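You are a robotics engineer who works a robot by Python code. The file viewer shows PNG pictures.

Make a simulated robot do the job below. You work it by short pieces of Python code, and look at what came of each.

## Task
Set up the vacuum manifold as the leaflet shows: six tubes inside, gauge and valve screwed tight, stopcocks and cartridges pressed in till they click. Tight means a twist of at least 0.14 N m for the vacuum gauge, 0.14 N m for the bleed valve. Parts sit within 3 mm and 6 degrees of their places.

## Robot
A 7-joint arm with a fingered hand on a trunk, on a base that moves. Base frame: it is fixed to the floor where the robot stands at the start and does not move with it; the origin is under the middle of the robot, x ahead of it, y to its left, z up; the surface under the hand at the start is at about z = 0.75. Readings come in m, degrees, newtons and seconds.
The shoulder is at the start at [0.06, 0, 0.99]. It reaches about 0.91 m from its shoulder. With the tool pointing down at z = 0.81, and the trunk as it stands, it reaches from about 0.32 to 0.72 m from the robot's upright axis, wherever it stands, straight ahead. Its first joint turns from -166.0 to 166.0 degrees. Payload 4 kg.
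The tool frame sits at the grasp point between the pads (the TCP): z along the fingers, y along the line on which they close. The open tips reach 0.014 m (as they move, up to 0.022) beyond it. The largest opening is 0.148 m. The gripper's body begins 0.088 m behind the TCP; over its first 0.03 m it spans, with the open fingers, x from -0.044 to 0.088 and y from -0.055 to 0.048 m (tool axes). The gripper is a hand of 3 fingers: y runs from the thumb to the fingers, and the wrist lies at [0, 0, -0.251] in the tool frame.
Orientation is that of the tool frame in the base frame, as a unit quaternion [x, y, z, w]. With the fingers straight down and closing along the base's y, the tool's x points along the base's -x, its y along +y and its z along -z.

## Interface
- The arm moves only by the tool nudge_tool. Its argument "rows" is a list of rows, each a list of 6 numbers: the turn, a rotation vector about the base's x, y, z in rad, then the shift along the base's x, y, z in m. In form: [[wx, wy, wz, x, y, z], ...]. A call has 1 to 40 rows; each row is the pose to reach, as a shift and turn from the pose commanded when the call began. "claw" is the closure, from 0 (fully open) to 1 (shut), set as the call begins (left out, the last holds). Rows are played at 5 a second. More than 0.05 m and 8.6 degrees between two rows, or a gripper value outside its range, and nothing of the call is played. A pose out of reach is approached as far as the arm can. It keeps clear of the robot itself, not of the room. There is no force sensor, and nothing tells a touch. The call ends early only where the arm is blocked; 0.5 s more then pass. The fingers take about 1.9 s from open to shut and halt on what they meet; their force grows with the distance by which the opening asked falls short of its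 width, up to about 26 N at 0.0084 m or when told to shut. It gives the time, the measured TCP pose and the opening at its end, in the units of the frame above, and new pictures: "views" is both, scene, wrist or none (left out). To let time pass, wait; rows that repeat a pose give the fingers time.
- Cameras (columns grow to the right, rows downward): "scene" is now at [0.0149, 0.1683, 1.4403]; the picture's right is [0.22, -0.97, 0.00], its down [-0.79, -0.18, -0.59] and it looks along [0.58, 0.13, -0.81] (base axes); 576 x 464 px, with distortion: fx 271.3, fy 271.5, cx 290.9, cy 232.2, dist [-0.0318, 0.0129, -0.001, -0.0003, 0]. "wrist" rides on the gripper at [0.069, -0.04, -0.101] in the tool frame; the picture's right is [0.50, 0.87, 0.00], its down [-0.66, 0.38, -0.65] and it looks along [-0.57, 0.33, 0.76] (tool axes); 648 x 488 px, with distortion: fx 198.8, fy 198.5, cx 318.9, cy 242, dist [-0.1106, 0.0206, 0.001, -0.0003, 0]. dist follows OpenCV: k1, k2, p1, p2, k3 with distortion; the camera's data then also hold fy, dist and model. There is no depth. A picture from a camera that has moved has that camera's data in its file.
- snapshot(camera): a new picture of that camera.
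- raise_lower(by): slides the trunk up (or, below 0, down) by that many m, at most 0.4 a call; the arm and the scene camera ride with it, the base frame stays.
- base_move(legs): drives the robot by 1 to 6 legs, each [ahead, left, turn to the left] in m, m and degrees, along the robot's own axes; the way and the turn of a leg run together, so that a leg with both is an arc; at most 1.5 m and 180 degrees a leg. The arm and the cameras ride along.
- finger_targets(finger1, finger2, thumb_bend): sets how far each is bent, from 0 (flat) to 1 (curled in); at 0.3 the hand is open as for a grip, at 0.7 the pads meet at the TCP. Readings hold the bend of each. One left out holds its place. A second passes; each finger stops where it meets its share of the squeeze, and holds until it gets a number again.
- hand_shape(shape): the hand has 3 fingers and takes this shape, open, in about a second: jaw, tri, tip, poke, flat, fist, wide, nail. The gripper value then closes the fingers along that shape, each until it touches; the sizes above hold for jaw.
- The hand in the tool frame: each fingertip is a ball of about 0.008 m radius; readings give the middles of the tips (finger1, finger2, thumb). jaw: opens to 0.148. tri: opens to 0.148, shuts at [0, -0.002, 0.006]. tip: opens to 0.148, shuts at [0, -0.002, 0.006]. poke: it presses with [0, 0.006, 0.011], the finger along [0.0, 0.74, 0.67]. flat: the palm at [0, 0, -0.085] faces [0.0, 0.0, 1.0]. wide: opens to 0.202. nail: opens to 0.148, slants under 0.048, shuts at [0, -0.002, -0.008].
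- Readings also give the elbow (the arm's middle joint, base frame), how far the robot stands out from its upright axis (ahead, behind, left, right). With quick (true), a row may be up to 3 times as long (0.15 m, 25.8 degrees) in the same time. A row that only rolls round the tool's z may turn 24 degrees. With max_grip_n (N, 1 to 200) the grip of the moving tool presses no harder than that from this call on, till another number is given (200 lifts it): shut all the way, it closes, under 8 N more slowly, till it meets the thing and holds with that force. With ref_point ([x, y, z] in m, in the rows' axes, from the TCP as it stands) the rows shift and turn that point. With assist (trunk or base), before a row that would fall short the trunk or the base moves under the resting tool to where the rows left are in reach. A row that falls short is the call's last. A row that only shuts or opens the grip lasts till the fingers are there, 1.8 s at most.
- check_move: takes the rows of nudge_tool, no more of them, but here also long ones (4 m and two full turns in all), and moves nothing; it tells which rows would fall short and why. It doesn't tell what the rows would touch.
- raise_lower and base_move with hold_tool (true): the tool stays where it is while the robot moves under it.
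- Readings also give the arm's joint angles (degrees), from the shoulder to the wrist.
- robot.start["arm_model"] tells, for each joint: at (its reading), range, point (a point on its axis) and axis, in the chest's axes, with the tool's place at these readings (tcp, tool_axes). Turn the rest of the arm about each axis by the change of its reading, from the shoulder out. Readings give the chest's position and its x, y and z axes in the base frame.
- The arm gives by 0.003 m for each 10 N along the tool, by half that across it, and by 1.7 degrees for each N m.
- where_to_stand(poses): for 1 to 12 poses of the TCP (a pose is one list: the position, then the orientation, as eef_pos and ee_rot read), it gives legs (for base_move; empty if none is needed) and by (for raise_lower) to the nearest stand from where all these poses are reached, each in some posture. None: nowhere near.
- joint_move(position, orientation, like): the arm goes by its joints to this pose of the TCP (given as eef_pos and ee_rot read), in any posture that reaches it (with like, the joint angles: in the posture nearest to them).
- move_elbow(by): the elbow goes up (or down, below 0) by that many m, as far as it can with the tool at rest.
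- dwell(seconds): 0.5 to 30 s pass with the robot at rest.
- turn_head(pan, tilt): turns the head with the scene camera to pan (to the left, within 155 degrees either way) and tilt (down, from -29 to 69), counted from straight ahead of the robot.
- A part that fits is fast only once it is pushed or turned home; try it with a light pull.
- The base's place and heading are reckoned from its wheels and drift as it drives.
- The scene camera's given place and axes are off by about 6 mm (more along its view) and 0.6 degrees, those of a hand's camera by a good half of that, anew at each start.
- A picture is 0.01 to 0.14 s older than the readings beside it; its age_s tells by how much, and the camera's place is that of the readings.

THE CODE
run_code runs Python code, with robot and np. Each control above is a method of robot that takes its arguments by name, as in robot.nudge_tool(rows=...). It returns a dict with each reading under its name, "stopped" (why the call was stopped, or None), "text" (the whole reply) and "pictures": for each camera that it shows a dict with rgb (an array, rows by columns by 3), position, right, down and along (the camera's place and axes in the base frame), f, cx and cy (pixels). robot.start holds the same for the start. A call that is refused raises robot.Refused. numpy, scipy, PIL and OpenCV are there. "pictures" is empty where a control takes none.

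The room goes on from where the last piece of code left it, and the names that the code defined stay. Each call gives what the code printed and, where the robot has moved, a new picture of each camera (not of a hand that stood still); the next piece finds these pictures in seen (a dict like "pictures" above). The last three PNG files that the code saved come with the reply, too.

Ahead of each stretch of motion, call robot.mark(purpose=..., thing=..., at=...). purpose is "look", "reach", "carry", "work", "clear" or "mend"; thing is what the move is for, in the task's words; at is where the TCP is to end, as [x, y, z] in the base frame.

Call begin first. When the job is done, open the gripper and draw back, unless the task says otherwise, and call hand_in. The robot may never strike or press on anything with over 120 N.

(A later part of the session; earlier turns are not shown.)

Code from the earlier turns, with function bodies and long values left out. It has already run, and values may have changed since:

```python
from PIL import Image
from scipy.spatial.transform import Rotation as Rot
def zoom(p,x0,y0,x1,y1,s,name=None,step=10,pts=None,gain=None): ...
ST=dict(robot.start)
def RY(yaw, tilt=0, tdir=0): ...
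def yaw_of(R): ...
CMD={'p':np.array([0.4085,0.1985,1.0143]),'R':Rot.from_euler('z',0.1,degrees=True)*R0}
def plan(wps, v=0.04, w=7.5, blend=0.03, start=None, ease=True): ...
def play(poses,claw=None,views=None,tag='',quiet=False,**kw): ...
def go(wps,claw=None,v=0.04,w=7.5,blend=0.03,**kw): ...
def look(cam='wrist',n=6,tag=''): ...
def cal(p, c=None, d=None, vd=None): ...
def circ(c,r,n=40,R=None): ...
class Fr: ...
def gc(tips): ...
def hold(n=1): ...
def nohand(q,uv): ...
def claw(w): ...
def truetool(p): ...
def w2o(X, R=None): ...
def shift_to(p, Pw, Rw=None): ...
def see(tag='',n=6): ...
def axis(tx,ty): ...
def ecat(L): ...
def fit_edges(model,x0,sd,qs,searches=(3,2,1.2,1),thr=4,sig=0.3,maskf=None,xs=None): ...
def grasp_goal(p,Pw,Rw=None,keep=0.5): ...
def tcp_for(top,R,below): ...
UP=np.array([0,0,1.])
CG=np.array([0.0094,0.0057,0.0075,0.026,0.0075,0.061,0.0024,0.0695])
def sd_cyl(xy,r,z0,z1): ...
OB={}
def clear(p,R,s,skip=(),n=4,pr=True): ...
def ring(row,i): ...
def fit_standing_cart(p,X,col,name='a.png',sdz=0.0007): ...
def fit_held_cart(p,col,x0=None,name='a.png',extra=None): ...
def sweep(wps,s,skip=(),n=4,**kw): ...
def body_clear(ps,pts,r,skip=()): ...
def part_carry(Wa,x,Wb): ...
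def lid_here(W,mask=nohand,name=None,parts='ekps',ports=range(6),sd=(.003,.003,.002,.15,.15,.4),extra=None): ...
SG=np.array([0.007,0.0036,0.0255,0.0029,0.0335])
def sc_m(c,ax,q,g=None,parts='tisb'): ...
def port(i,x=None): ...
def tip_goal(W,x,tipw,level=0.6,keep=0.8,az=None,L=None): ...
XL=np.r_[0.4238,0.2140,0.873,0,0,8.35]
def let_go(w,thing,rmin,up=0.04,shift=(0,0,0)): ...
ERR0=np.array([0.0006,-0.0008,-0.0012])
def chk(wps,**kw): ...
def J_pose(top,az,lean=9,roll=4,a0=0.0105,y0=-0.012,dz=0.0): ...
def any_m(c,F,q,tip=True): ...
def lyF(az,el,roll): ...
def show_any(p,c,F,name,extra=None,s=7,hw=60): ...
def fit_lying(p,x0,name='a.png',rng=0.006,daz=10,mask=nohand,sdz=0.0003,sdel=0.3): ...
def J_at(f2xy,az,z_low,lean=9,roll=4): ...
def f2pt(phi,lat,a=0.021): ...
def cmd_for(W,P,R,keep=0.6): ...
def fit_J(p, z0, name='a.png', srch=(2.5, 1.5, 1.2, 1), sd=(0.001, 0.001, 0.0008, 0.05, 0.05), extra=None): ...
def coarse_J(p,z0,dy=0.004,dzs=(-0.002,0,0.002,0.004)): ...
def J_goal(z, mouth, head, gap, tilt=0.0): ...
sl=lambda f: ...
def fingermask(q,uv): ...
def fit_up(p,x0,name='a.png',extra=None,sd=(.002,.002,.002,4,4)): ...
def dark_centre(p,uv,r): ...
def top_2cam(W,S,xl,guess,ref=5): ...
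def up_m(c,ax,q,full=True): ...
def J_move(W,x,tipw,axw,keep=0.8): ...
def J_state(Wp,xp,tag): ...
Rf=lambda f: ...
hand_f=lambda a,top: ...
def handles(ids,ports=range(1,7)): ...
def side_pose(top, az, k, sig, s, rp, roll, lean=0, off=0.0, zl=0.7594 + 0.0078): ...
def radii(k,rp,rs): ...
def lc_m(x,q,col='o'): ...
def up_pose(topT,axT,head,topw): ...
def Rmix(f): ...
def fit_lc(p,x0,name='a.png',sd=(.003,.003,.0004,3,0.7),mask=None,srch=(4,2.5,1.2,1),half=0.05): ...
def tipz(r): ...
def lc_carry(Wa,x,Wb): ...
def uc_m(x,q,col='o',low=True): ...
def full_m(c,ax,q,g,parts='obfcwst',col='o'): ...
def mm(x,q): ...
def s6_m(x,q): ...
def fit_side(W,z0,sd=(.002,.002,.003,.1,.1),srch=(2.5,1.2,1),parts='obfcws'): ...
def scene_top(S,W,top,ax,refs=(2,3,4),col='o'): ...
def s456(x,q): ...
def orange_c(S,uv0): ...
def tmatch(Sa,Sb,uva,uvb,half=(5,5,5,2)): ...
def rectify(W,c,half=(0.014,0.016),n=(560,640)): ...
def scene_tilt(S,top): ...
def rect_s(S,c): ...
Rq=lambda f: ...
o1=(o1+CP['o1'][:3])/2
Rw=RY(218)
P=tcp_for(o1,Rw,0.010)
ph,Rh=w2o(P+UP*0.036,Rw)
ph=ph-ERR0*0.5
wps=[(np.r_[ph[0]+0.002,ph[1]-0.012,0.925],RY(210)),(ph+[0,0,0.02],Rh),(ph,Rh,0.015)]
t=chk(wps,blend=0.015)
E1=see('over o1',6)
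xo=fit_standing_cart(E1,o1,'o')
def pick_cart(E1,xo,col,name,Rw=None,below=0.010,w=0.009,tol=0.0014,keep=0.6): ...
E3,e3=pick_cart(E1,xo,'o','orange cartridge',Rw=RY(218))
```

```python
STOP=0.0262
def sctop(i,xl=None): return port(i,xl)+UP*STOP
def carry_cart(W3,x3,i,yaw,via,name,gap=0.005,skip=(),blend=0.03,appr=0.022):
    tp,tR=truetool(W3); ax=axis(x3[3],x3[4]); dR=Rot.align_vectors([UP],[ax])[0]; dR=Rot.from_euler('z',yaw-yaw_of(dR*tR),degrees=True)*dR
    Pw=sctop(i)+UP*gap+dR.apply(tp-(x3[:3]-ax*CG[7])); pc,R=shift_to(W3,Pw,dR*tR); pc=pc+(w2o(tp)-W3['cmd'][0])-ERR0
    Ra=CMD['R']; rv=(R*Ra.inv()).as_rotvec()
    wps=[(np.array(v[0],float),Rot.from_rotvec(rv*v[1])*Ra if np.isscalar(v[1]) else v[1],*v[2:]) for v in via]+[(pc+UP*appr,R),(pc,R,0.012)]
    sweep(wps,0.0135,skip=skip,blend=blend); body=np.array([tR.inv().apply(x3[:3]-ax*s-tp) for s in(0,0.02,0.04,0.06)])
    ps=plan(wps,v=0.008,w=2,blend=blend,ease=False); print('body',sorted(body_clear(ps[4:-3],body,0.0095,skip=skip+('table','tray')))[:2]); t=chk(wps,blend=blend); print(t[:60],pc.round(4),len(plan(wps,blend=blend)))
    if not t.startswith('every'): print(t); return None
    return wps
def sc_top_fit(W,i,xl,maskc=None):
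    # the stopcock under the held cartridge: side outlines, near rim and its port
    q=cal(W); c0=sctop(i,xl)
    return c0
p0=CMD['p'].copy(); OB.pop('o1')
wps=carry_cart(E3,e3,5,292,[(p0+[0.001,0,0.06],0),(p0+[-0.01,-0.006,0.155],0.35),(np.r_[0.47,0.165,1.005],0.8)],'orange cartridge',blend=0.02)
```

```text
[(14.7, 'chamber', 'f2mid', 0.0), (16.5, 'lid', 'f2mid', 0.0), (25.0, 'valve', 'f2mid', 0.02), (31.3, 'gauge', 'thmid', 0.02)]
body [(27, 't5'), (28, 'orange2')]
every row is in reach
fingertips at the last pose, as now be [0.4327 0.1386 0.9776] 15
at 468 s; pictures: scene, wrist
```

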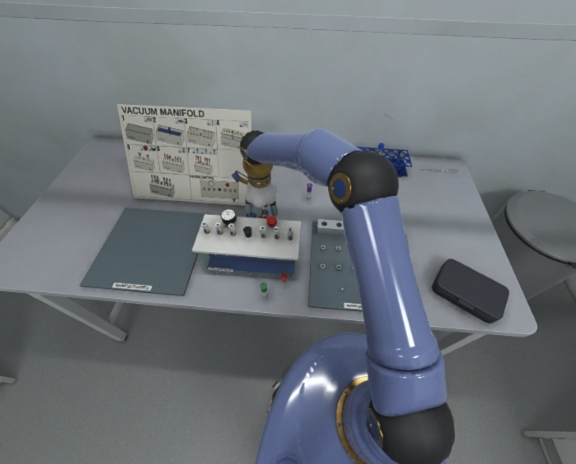

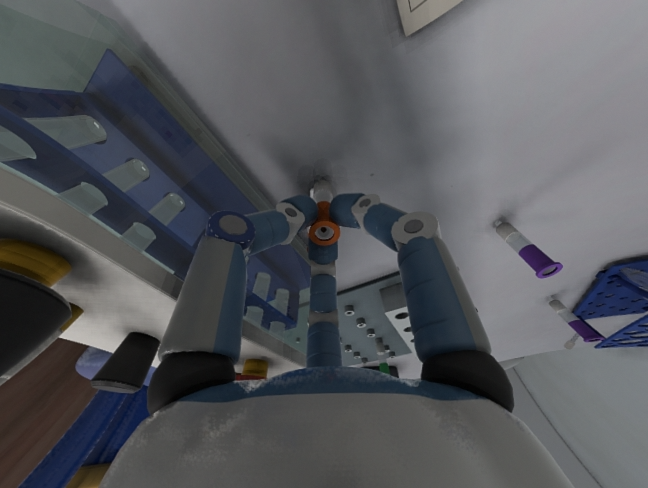

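```python
robot.mark(purpose='carry',thing='orange cartridge',at=wps[-1][0].tolist())
go(wps,blend=0.02,v=0.035)
def row_fit(W,free,mask=None):
    # pose of the lid from the tops of the free stopcocks and the lid's edges
    q=cal(W); g=np.r_[SG[0],0.004,SG[2:]]
    def m(x,q):
        xl=np.r_[XL[:2]+x[:2],XL[2]+x[2],0,0,XL[5]+x[3]]; L=[sc_m(sctop(j,xl),UP,q,g,'ti') for j in free if np.linalg.norm(sctop(j)-q['position'])<0.26]; return ecat(L)
    x,s,st=fit_edges(m,[0,0,0,0],[.002,.002,.0007,.3],[q],searches=(3,1.5,1),thr=6,maskf=mask or nohand); print('row',(x[:3]*1000).round(1),round(x[3],2),st)
    return np.r_[XL[:2]+x[:2],XL[2]+x[2],0,0,XL[5]+x[3]]
FREE=[1,2,3,4,5,6]
def cart_state(Wp,xp,i,col,tag):
    W=see(tag,10); x0=part_carry(Wp,xp,W); xl=lid_here(W,nohand,None,sd=(.003,.003,.003,.5,.5,.4)); xr=row_fit(W,[j for j in FREE if j!=i])
    x,tip=fit_held_cart(W,col,x0,name='b.png',extra=np.r_[circ(sctop(i,xl),0.007,24),circ(port(i,xl),0.007,24)])
    t0=x0[:3]-axis(x0[3],x0[4])*CG[7]
    print('hole by lid',((sctop(i,xl)-sctop(i))*1000).round(1),'by row',((sctop(i,xr)-sctop(i))*1000).round(1)); H=(sctop(i,xl)+sctop(i,xr))/2
    print('tip off hole: fit',((tip-H)*1000).round(1),'carried',((t0-H)*1000).round(1),ST['fingertips']); return W,x,x0,H
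E4,e4,e4c,H=cart_state(E3,e3,5,'o','over 5')
```

```text
t 471.9 cmd [0.4327 0.1386 0.9776] err mm [ 0.7  0.1 -1.3] deg [ 0.34 -0.42  0.1 ] w 0.0105 J [-1.5, 22.8, 51.0, 93.5, -18.6, 72.2, 34.3] chest z 0.9888
view 259 pts 14 med 0.15 [ 0.6 -0.3  1.2] [ 0.05 -0.07 -0.14]
lid [ 0.3  1.1 -0.7] [-0.06  0.29  0.08] [(110, 0.14)]
row [ 0.4  1.1 -0.1] 0.11 [(90, 0.14)]
held [0.4353 0.1408 0.9834 0.1804 1.6548] [(56, 0.12)] top in tool [ 1.1  1.  -7.5] tip in tool [-0.6 -0.5 62. ] err [ 1.3 -0.1 -1.7]
hole by lid [ 0.4  1.1 -0.6] by row [ 0.6  1.1 -0.1]
tip off hole: fit [-0.2 -1.8  5.4] carried [ 0.  -0.3  4.9] [[0.0116, 0.0067, 0.0062], [-0.0124, 0.0069, 0.0063], [-0.0002, -0.0131, 0.0063]]
at 472 s; pictures: scene, wrist, b.png
```

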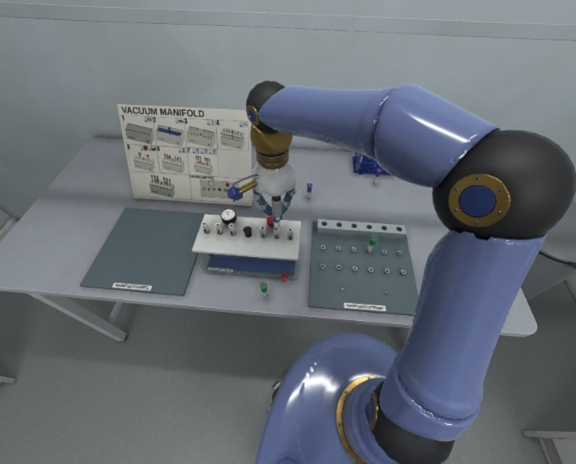

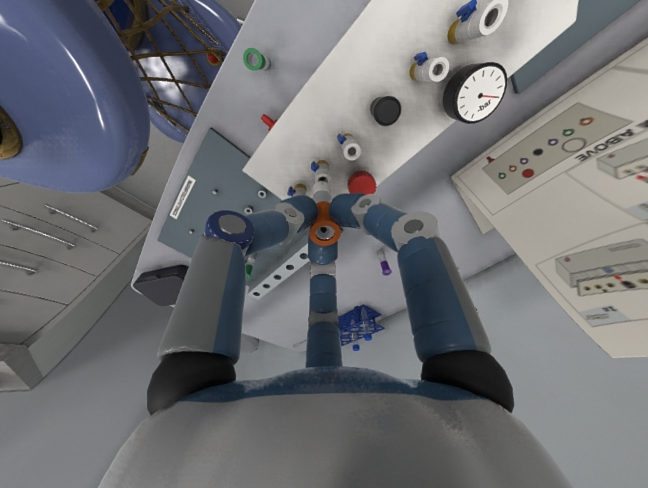

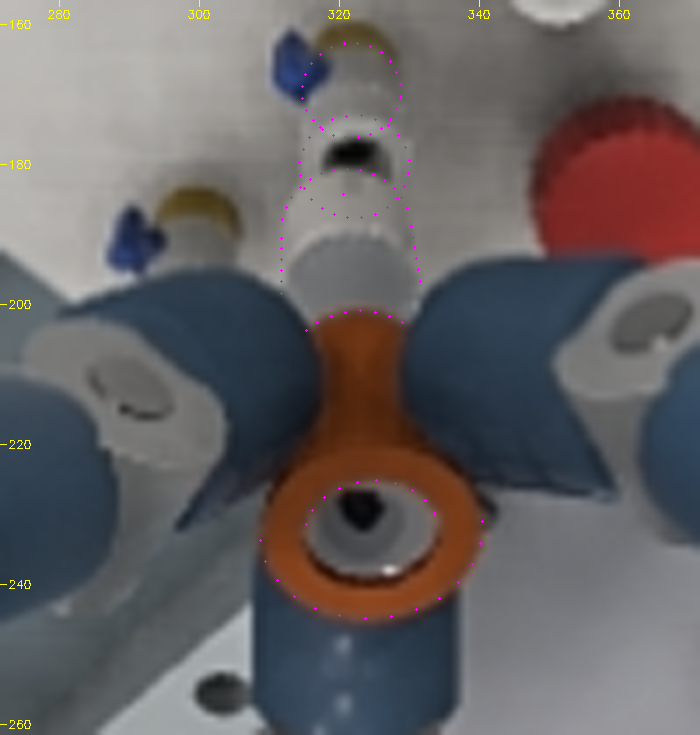

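```python
def insert_cart(W,x,H,i,col,name,depth=0.0045,level=0.7):
    pc,R=tip_goal(W,x,H+UP*0.002,level=level,keep=0.85,L=CG[7]); print((pc-CMD['p'])*1000)
    robot.mark(purpose='carry',thing=name,at=(pc-UP*(0.002+depth)).tolist())
    play([(pc+UP*0.0008,R),(pc-UP*0.0012,R),(pc-UP*(0.002+depth),R)])
    W2,x2,x2c,H2=cart_state(W,x,i,col,'in stopcock'); print('top above mouth',((x2[:3]-H2+UP*STOP)*1000).round(1)); return W2,x2,H2
E5,e5,H=insert_cart(E4,0.75*e4+0.25*e4c,H,5,'o','orange cartridge')
```

```text
[ 0.10952338  0.61904411 -3.34519656]
t 473.0 cmd [0.4328 0.1392 0.9677] err mm [ 0.4 -1.7  0.4] deg [-0.04 -0.2   0.1 ] w 0.0116 J [-1.2, 23.0, 50.8, 94.7, -18.5, 70.5, 34.2] chest z 0.9889
view 260 pts 13 med 0.10 [-0.5 -0.4  0.5] [ 0.02 -0.01 -0.11]
lid [ 0.3  0.6 -0.5] [0.01 0.39 0.1 ] [(106, 0.13)]
row [0.4 0.6 0.1] 0.06 [(88, 0.16)]
held [ 0.4363  0.1385  0.976   0.6619 -1.3003] [(56, 0.13)] top in tool [-0.3  1.  -8.4] tip in tool [ 0.9  0.2 61.1] err [ 1.7 -1.7 -0.1]
hole by lid [ 0.5  0.6 -0.5] by row [0.4 0.6 0.1]
tip off hole: fit [ 0.3 -0.  -2.1] carried [ 0.3 -1.3 -3.1] [[0.0112, 0.0064, 0.0054], [-0.0118, 0.0063, 0.0052], [0.0004, -0.0135, 0.0048]]
top above mouth [ 1.1 -1.6 93.5]
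at 473 s; pictures: scene, wrist, b.png
```

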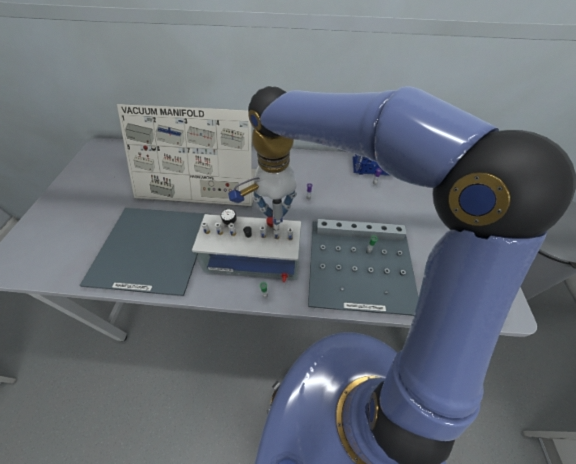

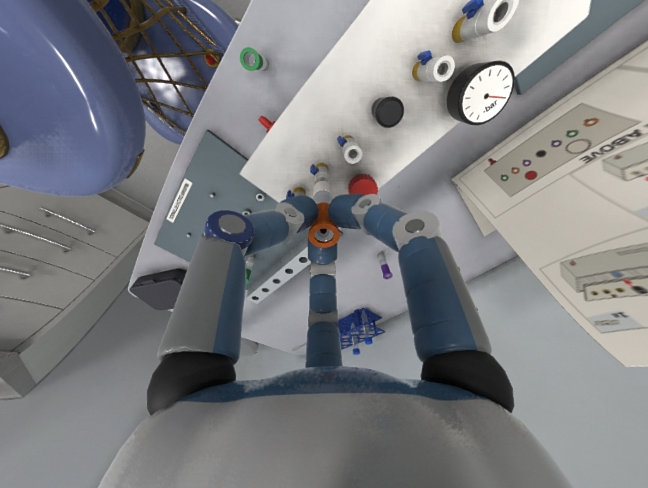

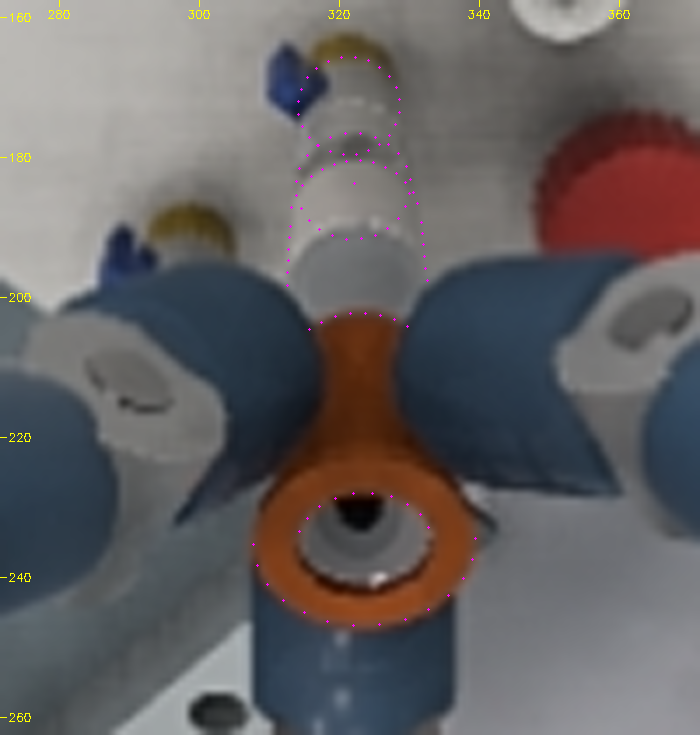

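```python
p0,R=CMD['p'].copy(),CMD['R']; lat=np.array([-0.0011,0.0014,0])
robot.mark(purpose='work',thing='orange cartridge',at=(p0+lat-UP*0.0045).tolist())
play([(p0+lat+UP*0.0005,R),(p0+lat-UP*0.002,R),(p0+lat-UP*0.0045,R)])
E6,e6,e6c,H=cart_state(E5,e5,5,'o','pushed'); print('top above mouth',((e6[:3]-H+UP*STOP)*1000).round(1))
S_=look('scene',10); Image.fromarray(np.hstack([zoom(W_,300,155,348,255,8,None,20) for W_ in(E4,E5,E6)])).save('a.png')
Image.fromarray(rect_s(S_,sctop(5)+UP*0.05)).save('c.png')
```

```text
t 474.1 cmd [0.4317 0.1406 0.9632] err mm [0.3 0.2 1. ] deg [-0.04 -0.2   0.1 ] w 0.0108 J [-1.6, 23.2, 50.7, 95.1, -18.7, 70.0, 34.7] chest z 0.9888
view 261 pts 13 med 0.06 [ 0.2 -0.5 -0.9] [-0.01 -0.01 -0.07]
lid [ 0.3  1.1 -0.4] [-0.06  0.29  0.03] [(105, 0.13)]
row [0.5 1.1 0.1] 0.06 [(93, 0.14)]
held [0.4344 0.1419 0.973  0.1367 0.2877] [(53, 0.24)] top in tool [ 0.3  1.2 -8.4] tip in tool [-0.5  0.2 61.1] err [ 0.9 -0.3  1.4]
hole by lid [ 0.4  1.1 -0.3] by row [0.5 1.1 0.1]
tip off hole: fit [-1.   0.9 -5.3] carried [-1.5  2.2 -5.3] [[0.0111, 0.0056, 0.0068], [-0.0118, 0.0063, 0.0052], [-0.0002, -0.0132, 0.006]]
top above mouth [-0.8  1.3 90.4]
at 474 s; pictures: scene, wrist, b.png, a.png, c.png
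```

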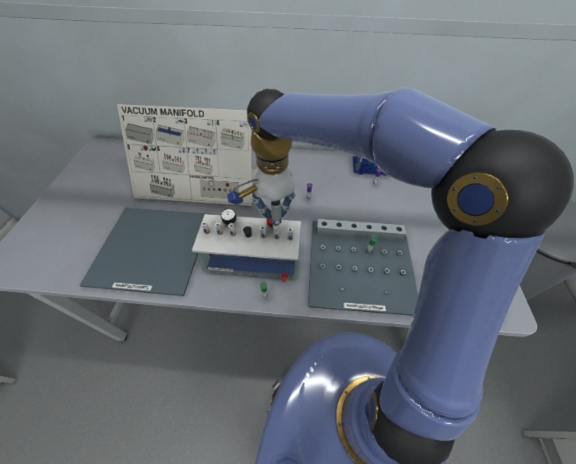

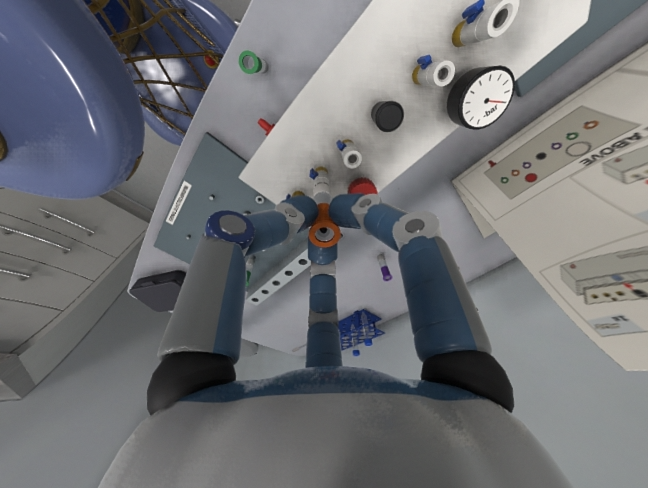

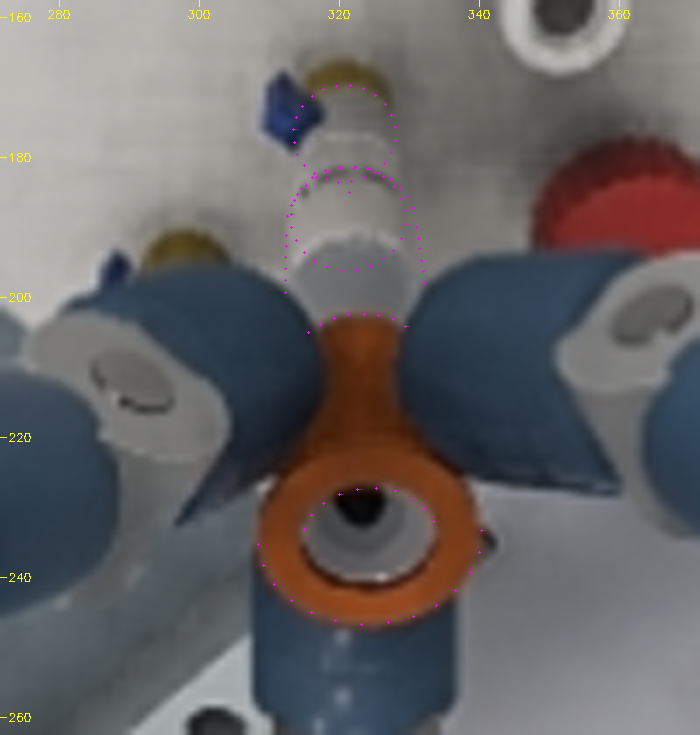

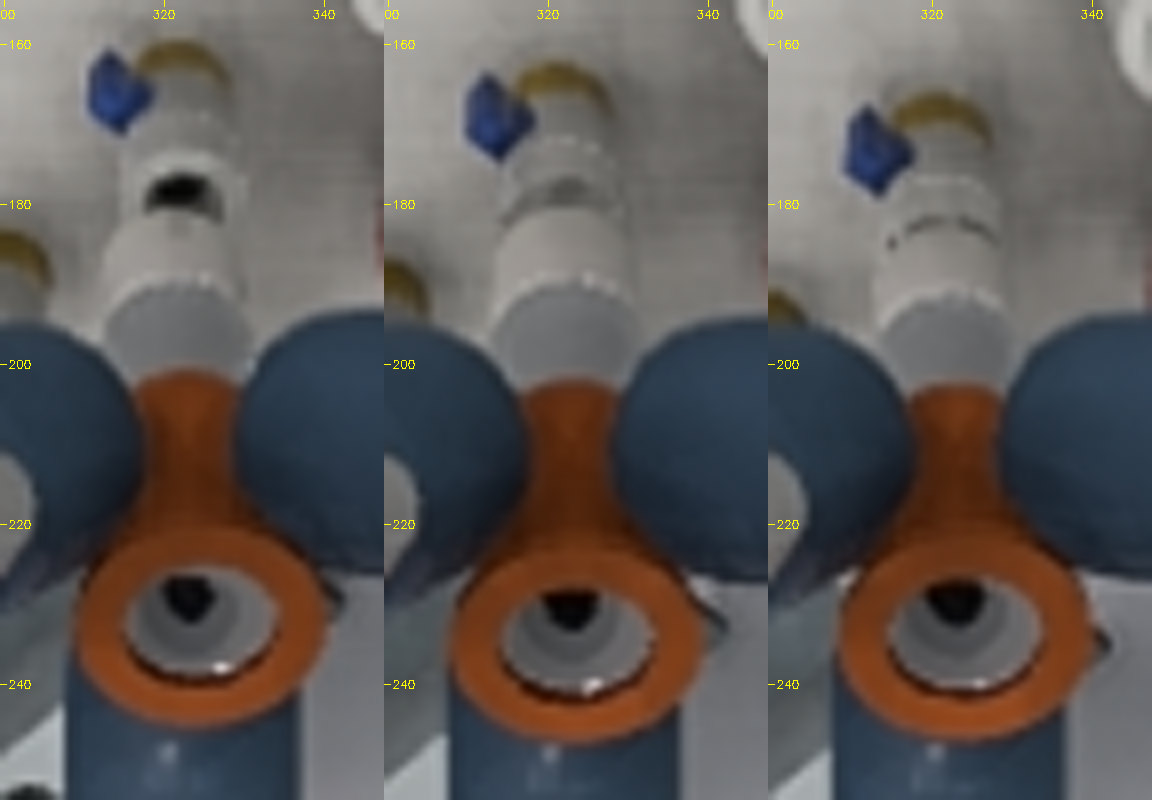

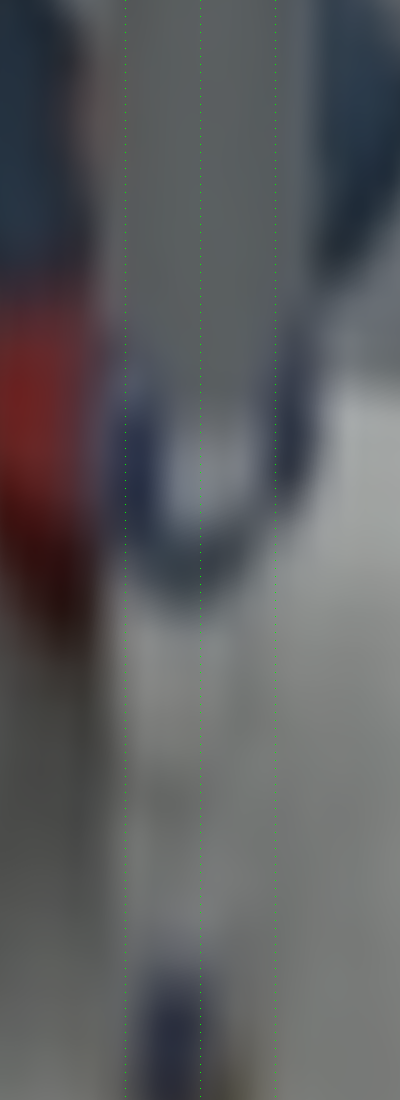

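```python
p0,R=CMD['p']+[0.0005,-0.0008,0],CMD['R']
robot.mark(purpose='work',thing='orange cartridge',at=(p0-UP*0.0045).tolist())
play([(p0-UP*0.002,R),(p0-UP*0.0045,R)]); print(ST['fingertips'])
E7,e7,e7c,H7=cart_state(E6,e6,5,'o','pressed'); print('top above mouth',((e7[:3]-H7+UP*STOP)*1000).round(1))
play([(p0-UP*0.0005,R),(p0+UP*0.0035,R)])
E8,e8,e8c,H8=cart_state(E7,e7,5,'o','pulled'); print('top above mouth',((e8[:3]-H8+UP*STOP)*1000).round(1))
Image.fromarray(np.hstack([zoom(W_,300,155,348,255,8,None,20) for W_ in(E6,E7,E8)])).save('a.png')
```

```text
t 474.8 cmd [0.4322 0.1398 0.9587] err mm [ 0.5 -0.6  3.3] deg [ 0.05 -0.26  0.1 ] w 0.0115 J [-1.6, 23.4, 50.5, 95.5, -18.9, 69.4, 34.6] chest z 0.9889
[[0.0109, 0.0062, 0.0047], [-0.0122, 0.0065, 0.0049], [0.0001, -0.0119, 0.0055]]
view 263 pts 13 med 0.08 [ 0.1 -0.6 -0.2] [ 0.   -0.01 -0.1 ]
lid [ 0.3  0.7 -0.3] [-0.04  0.34  0.06] [(108, 0.13)]
row [0.4 0.7 0.3] 0.12 [(85, 0.13)]
held [ 0.4352  0.1406  0.9713 -0.2046  1.3287] [(51, 0.23)] top in tool [ 0.5  1.1 -9.9] tip in tool [-1.8  0.  59.6] err [ 1.4 -0.9  2.7]
hole by lid [ 0.4  0.8 -0.2] by row [0.5 0.7 0.3]
tip off hole: fit [ 0.2 -1.2 -7.1] carried [-0.   0.  -8.6] [[0.0109, 0.0062, 0.0047], [-0.0122, 0.0065, 0.0049], [0.0001, -0.0119, 0.0055]]
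top above mouth [-0.   0.4 88.6]
t 475.7 cmd [0.4322 0.1398 0.9667] err mm [ 1.6 -0.1 -2. ] deg [-0.07 -0.04  0.1 ] w 0.0103 J [-1.4, 23.1, 50.5, 95.1, -18.5, 70.1, 34.3] chest z 0.9887
view 264 pts 13 med 0.10 [ 0.2 -0.4 -0.7] [-0.01 -0.   -0.1 ]
lid [0.5 1.1 0.2] [-0.28  0.34  0.07] [(105, 0.13)]
row [0.6 1.2 0.6] 0.15 [(86, 0.14)]
held [ 0.4352  0.1407  0.9729 -1.0487  0.1187] [(54, 0.22)] top in tool [ 0.9  0.7 -8. ] tip in tool [-0.3  1.3 61.5] err [ 1.8 -1.1 -1.8]
hole by lid [0.6 1.2 0.5] by row [0.8 1.2 0.6]
tip off hole: fit [ 1.  -0.1 -6.1] carried [ 0.3 -2.  -4.2] [[0.0105, 0.006, 0.0059], [-0.0122, 0.0074, 0.0065], [0.0003, -0.0123, 0.0063]]
top above mouth [-0.3  0.  89.6]
at 476 s; pictures: scene, wrist, b.png, a.png
```

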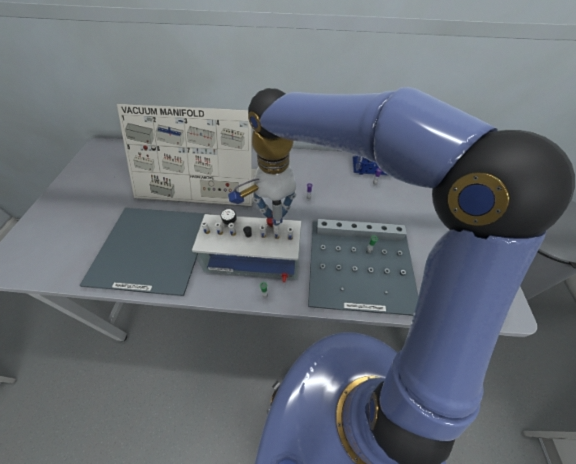

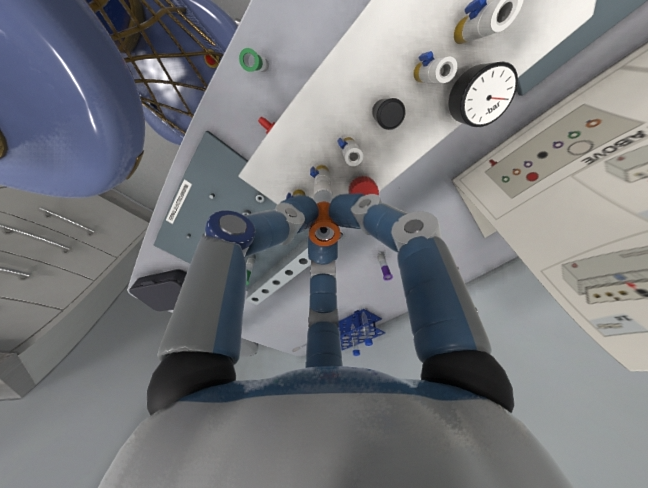

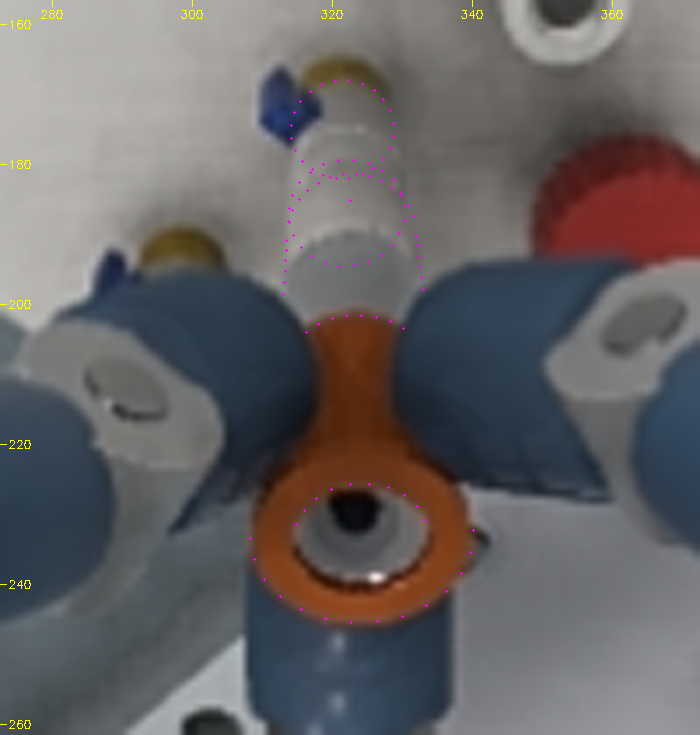

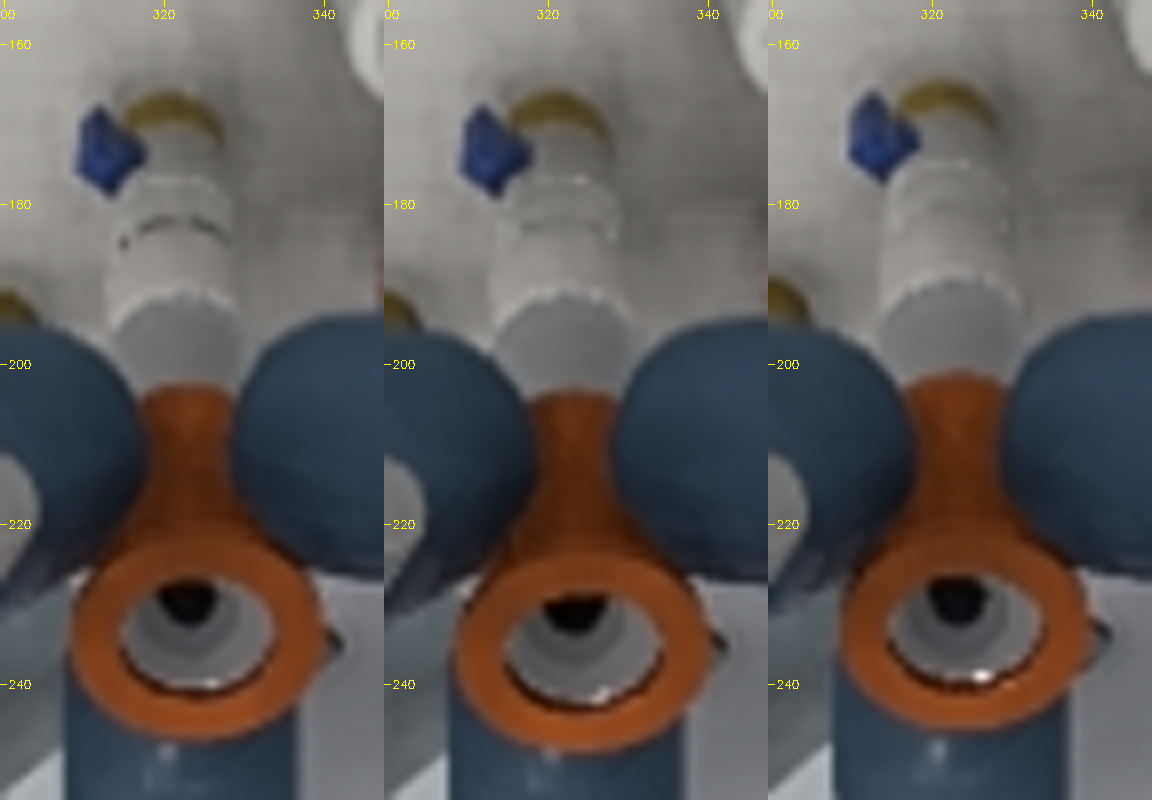

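```python
play([(CMD['p']+UP*0.0022,CMD['R'])])
E9,e9,e9c,H9=cart_state(E8,e8,5,'o','pulled more'); print('top above mouth',((e9[:3]-H9+UP*STOP)*1000).round(1))
Image.fromarray(np.hstack([zoom(W_,300,155,348,255,8,None,20) for W_ in(E7,E8,E9)])).save('a.png')
```

```text
t 476.4 cmd [0.4322 0.1398 0.9689] err mm [ 1.1 -0.6 -2.4] deg [-0.04 -0.2   0.1 ] w 0.011 J [-1.4, 22.9, 50.6, 95.0, -18.4, 70.3, 34.2] chest z 0.9888
view 265 pts 12 med 0.06 [1.8 0.  0.8] [ 0.   -0.09 -0.02]
lid [0.2 0.9 1.3] [-0.72  0.43  0.  ] [(107, 0.13)]
row [0.6 1.3 1. ] 0.26 [(92, 0.25)]
held [ 0.4347  0.1404  0.9741 -0.6969 -0.1071] [(53, 0.13)] top in tool [ 0.4  1.  -7.4] tip in tool [-0.4  1.2 62.1] err [ 1.  -1.1 -2.2]
hole by lid [0.3 1.  2.3] by row [0.9 1.4 1. ]
tip off hole: fit [ 0.2 -0.2 -5.9] carried [ 0.3 -0.  -5.3] [[0.0105, 0.0067, 0.0064], [-0.0122, 0.0074, 0.0065], [-0.0005, -0.0139, 0.006]]
top above mouth [-0.6 -0.3 89.8]
at 476 s; pictures: scene, wrist, b.png, a.png
```

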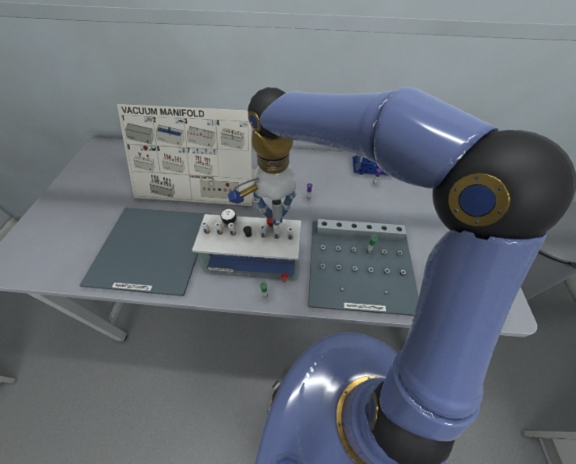

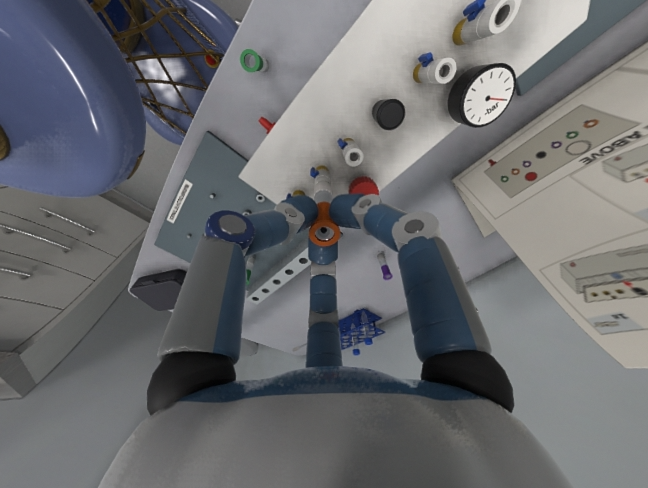

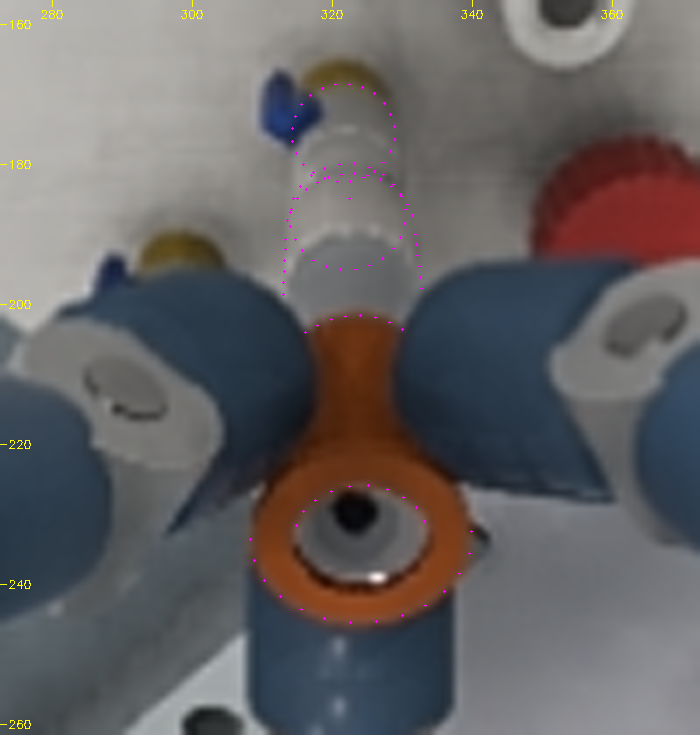

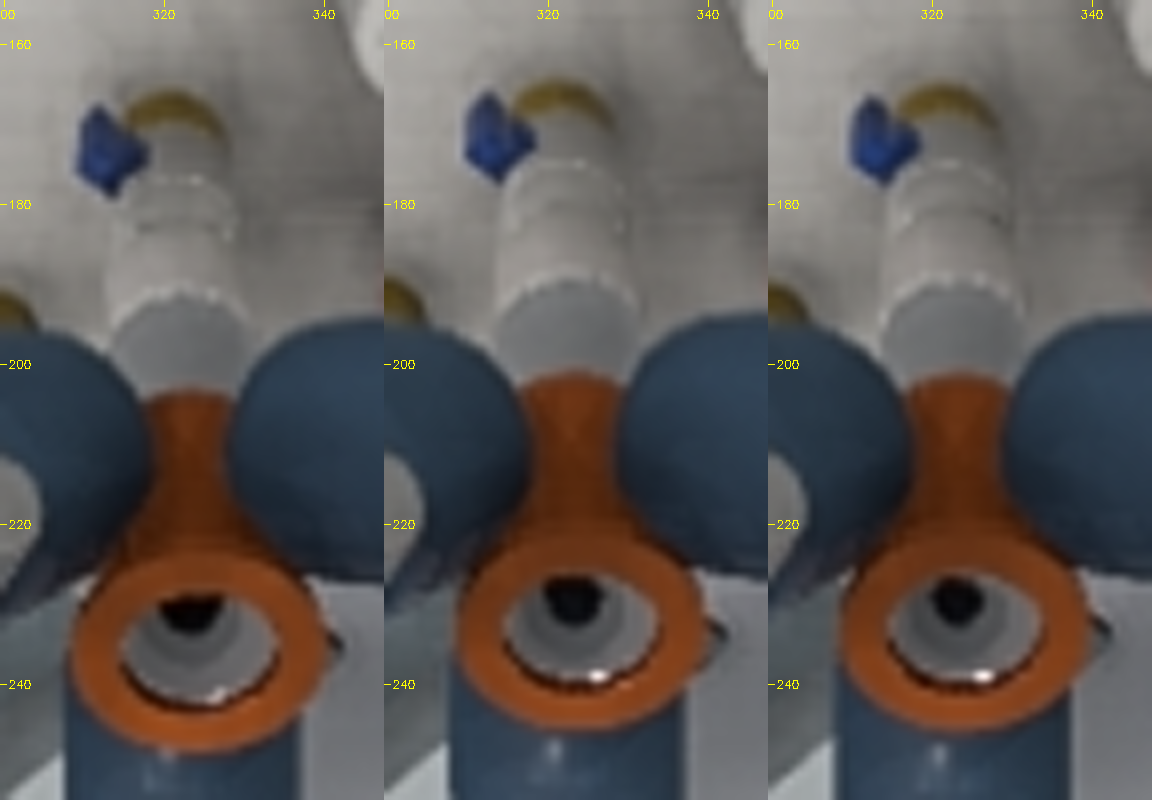

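```python
CT=0.0892
def add_cart(i):
    OB['c%d'%i]=sd_cyl(port(i)[:2],0.0076,0.9,port(i)[2]+CT); OB['f%d'%i]=sd_cyl(port(i)[:2],0.0096,port(i)[2]+CT-0.002,port(i)[2]+CT+0.0005)
    if i in FREE: FREE.remove(i)
def release_cart(i,col,name,down=0.0035,lat=(0,0),w=0.029):
    robot.mark(purpose='clear',thing=name,at=(CMD['p']-UP*down).tolist())
    play([(CMD['p']+[lat[0],lat[1],-down],CMD['R'])],quiet=True); ok=let_go(w,name,0.0195)
    W=see('released cart',8); xl=lid_here(W,nohand,None,sd=(.003,.003,.003,.5,.5,.4)); x=fit_standing_cart(W,port(i,xl)+UP*CT,col,name='c.png',sdz=0.0015); print(ok,'top above mouth',((x-port(i,xl))*1000).round(1)); add_cart(i); return ok,W,x
ok,E10,x=release_cart(5,'o','orange cartridge')
g2=np.array([0.5226,-0.1175,0.829]); Rw=RY(0); P=tcp_for(g2,Rw,0.010); ph,Rh=w2o(P+UP*0.036,Rw); ph=ph-ERR0*0.5; p0,Ra=CMD['p'].copy(),CMD['R']
wps=[(p0+UP*0.032,Ra,0.02),(p0+[0.025,-0.08,0.04],RY(-45)),(ph+[0,0.015,0.07],Rh),(ph,Rh,0.02)]
sweep(wps,0.022,n=4,blend=0.012); t=chk(wps,blend=0.012); print(t[:30])
```

```text
let go [[0.0186, 0.0109, 0.0069], [-0.0187, 0.0103, 0.0057], [0.0, -0.022, 0.0058]] 0.0216
view 266 pts 13 med 0.09 [ 0.5  0.1 -0.2] [ 0.05 -0.04 -0.07]
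lid [ 0.5  0.5 -0.5] [-0.02  0.29  0.11] [(101, 0.13)]
cart [0.4355 0.1398 0.9716] [(68, 0.13)] in tool [ 0.5  1.2 -7.7] err [ 1.7 -1.7 -1.5]
True top above mouth [ 0.1 -0.3 89.4]
[(3.8, 'f5', 'f2tip', 0.0), (5.7, 'c5', 'f2tip', 0.0), (18.5, 'g2', 'thtip', 0.98), (60.9, 'block', 'f2tip', 0.98)]
every row is in reach
fingerti
at 479 s; pictures: scene, wrist, c.png
```

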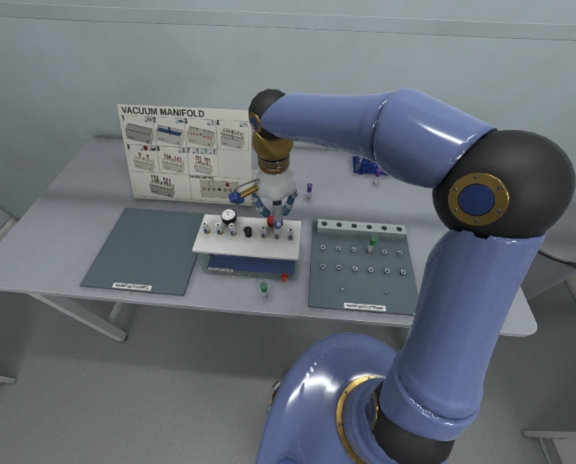

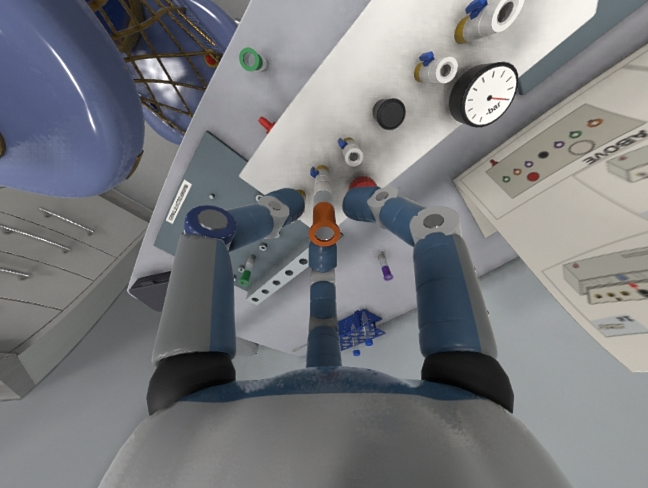

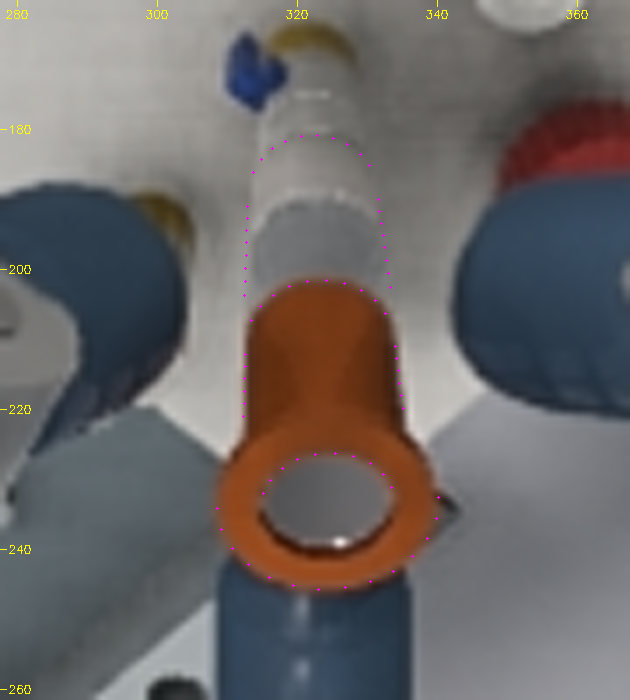

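```python
wps[0]=(p0+UP*0.038,Ra,0.02)
robot.mark(purpose='reach',thing='green cartridge',at=ph.tolist())
go(wps,blend=0.012)
E1=see('over g2',8); xg=fit_standing_cart(E1,g2,'g'); xh,tip=fit_held_cart(E1,'g',np.r_[xg,0,0],name='b.png'); print((tip-ring('B',4))*1000)
```

```text
t 482.4 cmd [ 0.5203 -0.1184  0.8609] err mm [ 0.9  0.2 -4.7] deg [ 0.46 -0.    0.28] w 0.028 J [38.2, 32.2, 54.7, 108.2, -31.1, 55.9, -59.6] chest z 0.9885
view 267 pts 12 med 0.18 [-1.2 -1.1  0.1] [-0.02  0.03 -0.12]
cart [ 0.5233 -0.1175  0.8302] [(72, 0.13)] in tool [-0.1 -0.1 26.9] err [ 0.9 -0.5 -3.8]
held [ 0.523  -0.1176  0.8307 -0.0827  0.0433] [(58, 0.12)] top in tool [ 0.2 -0.2 26.4] tip in tool [ 0.  -0.9 95.9] err [ 0.9 -0.5 -3.8]
[ 0.82660118  0.2105362  -7.8465481 ]
at 482 s; pictures: scene, wrist, a.png, b.png
```

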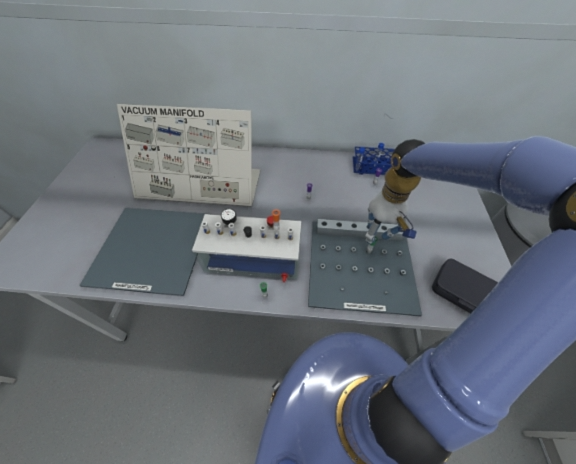

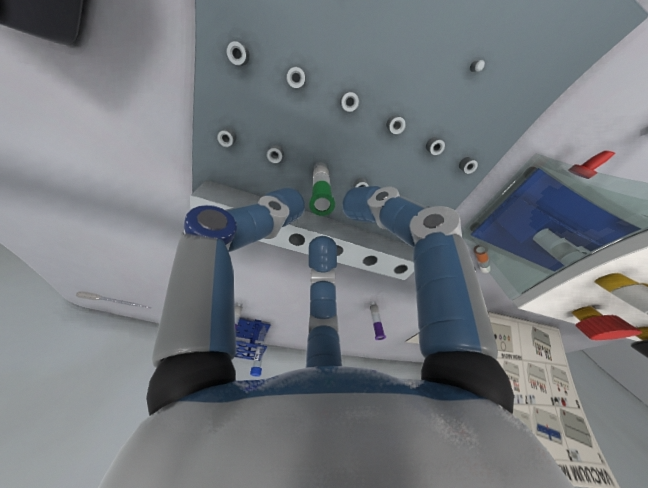

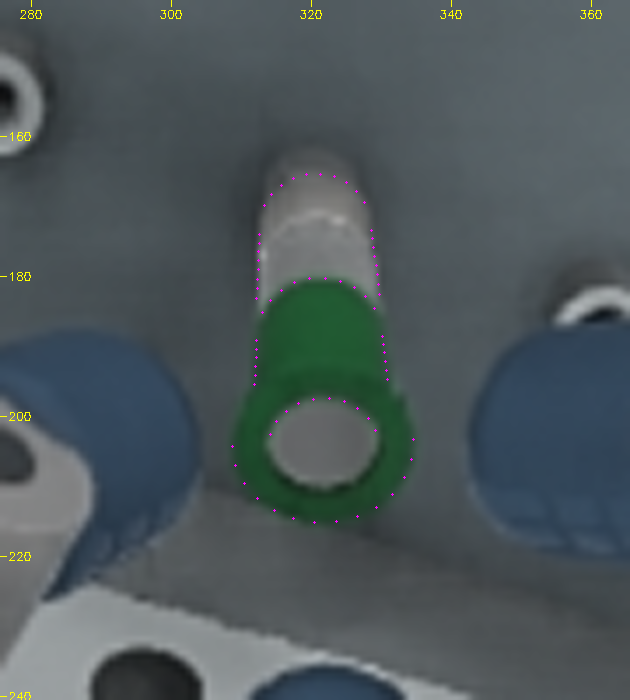

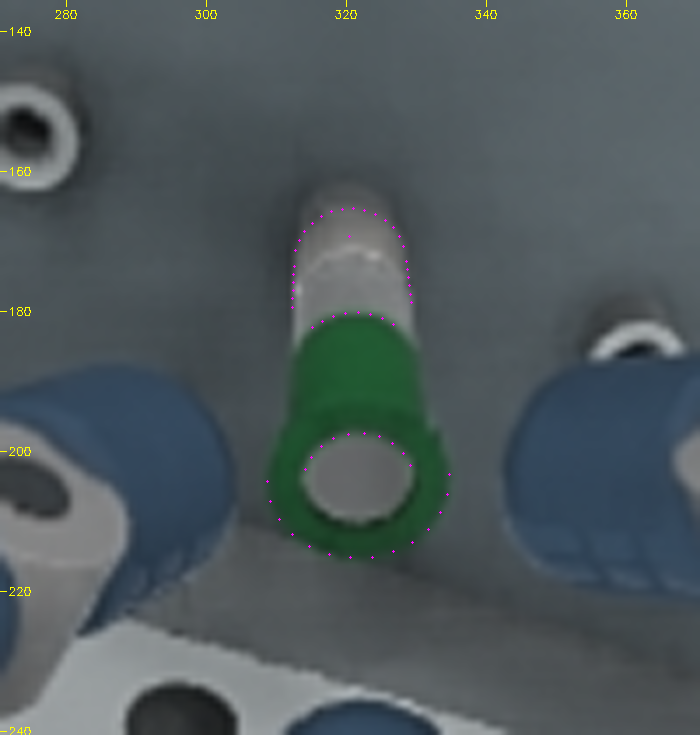

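```python
E3,e3=pick_cart(E1,xg,'g','green cartridge',Rw=RY(2),keep=0.8)
OB.pop('g2'); p0=CMD['p'].copy()
wps=carry_cart(E3,e3,6,8.4,[(p0+[0,0,0.035],0,0.02),(p0+[-0.02,0.05,0.14],0.4),(np.r_[0.445,0.065,1.0],1.0)],'green cartridge',blend=0.02,skip=('ringB4',))
```

```text
t 483.5 cmd [ 0.5209 -0.1185  0.8286] err mm [-0.7  0.9 -2. ] deg [ 0.54 -0.06  0.24] w 0.028 J [35.8, 34.9, 51.9, 110.0, -34.8, 52.2, -58.5] chest z 0.9885
view 268 pts 9 med 0.22 [-0.6 -0.1 -0.4] [ 0.01  0.01 -0.1 ]
cart [ 0.5233 -0.1172  0.83  ] [(72, 0.23)] in tool [-0.8  0.2 -3.1] err [-0.4 -0.2 -1.7]
miss [-1.2 -0.   1.6]
t 484.8 cmd [ 0.5209 -0.1185  0.8286] err mm [-0.9  0.6 -1.7] deg [ 0.54 -0.06  0.24] w 0.0132 J [35.8, 34.8, 51.9, 110.1, -34.8, 52.1, -58.5] chest z 0.9885
[[0.0109, 0.0061, 0.005], [-0.0099, 0.005, 0.0053], [0.0001, -0.0129, 0.0046]] (array([ 0.00083302, -0.00074719]), np.float64(0.0121748940200442)) 0.0132
view 269 pts 8 med 0.24 [-0.6 -0.1 -0.4] [ 0.02  0.02 -0.1 ]
held [ 0.5218 -0.1182  0.8326 -0.9752 -0.278 ] [(58, 0.12)] top in tool [ 0.5 -0.5 -5.5] tip in tool [-0.5 -0.2 63.9] err [-0.6 -0.5 -1.5]
tip vs where it stood [-0.3 -0.7  2.6]
[(11.3, 'f5', 'f2tip', 0.98), (13.3, 'c5', 'f2tip', 0.98), (54.7, 'block', 'f2tip', 0.0), (54.7, 't6', 'f2tip', 0.98)]
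body [(27, 't6'), (30, 't6')]
every row is in reach
fingertips at the last pose, as now be [0.4386 0.1051 0.979 ] 13
at 485 s; pictures: scene, wrist, a.png, b.png
```

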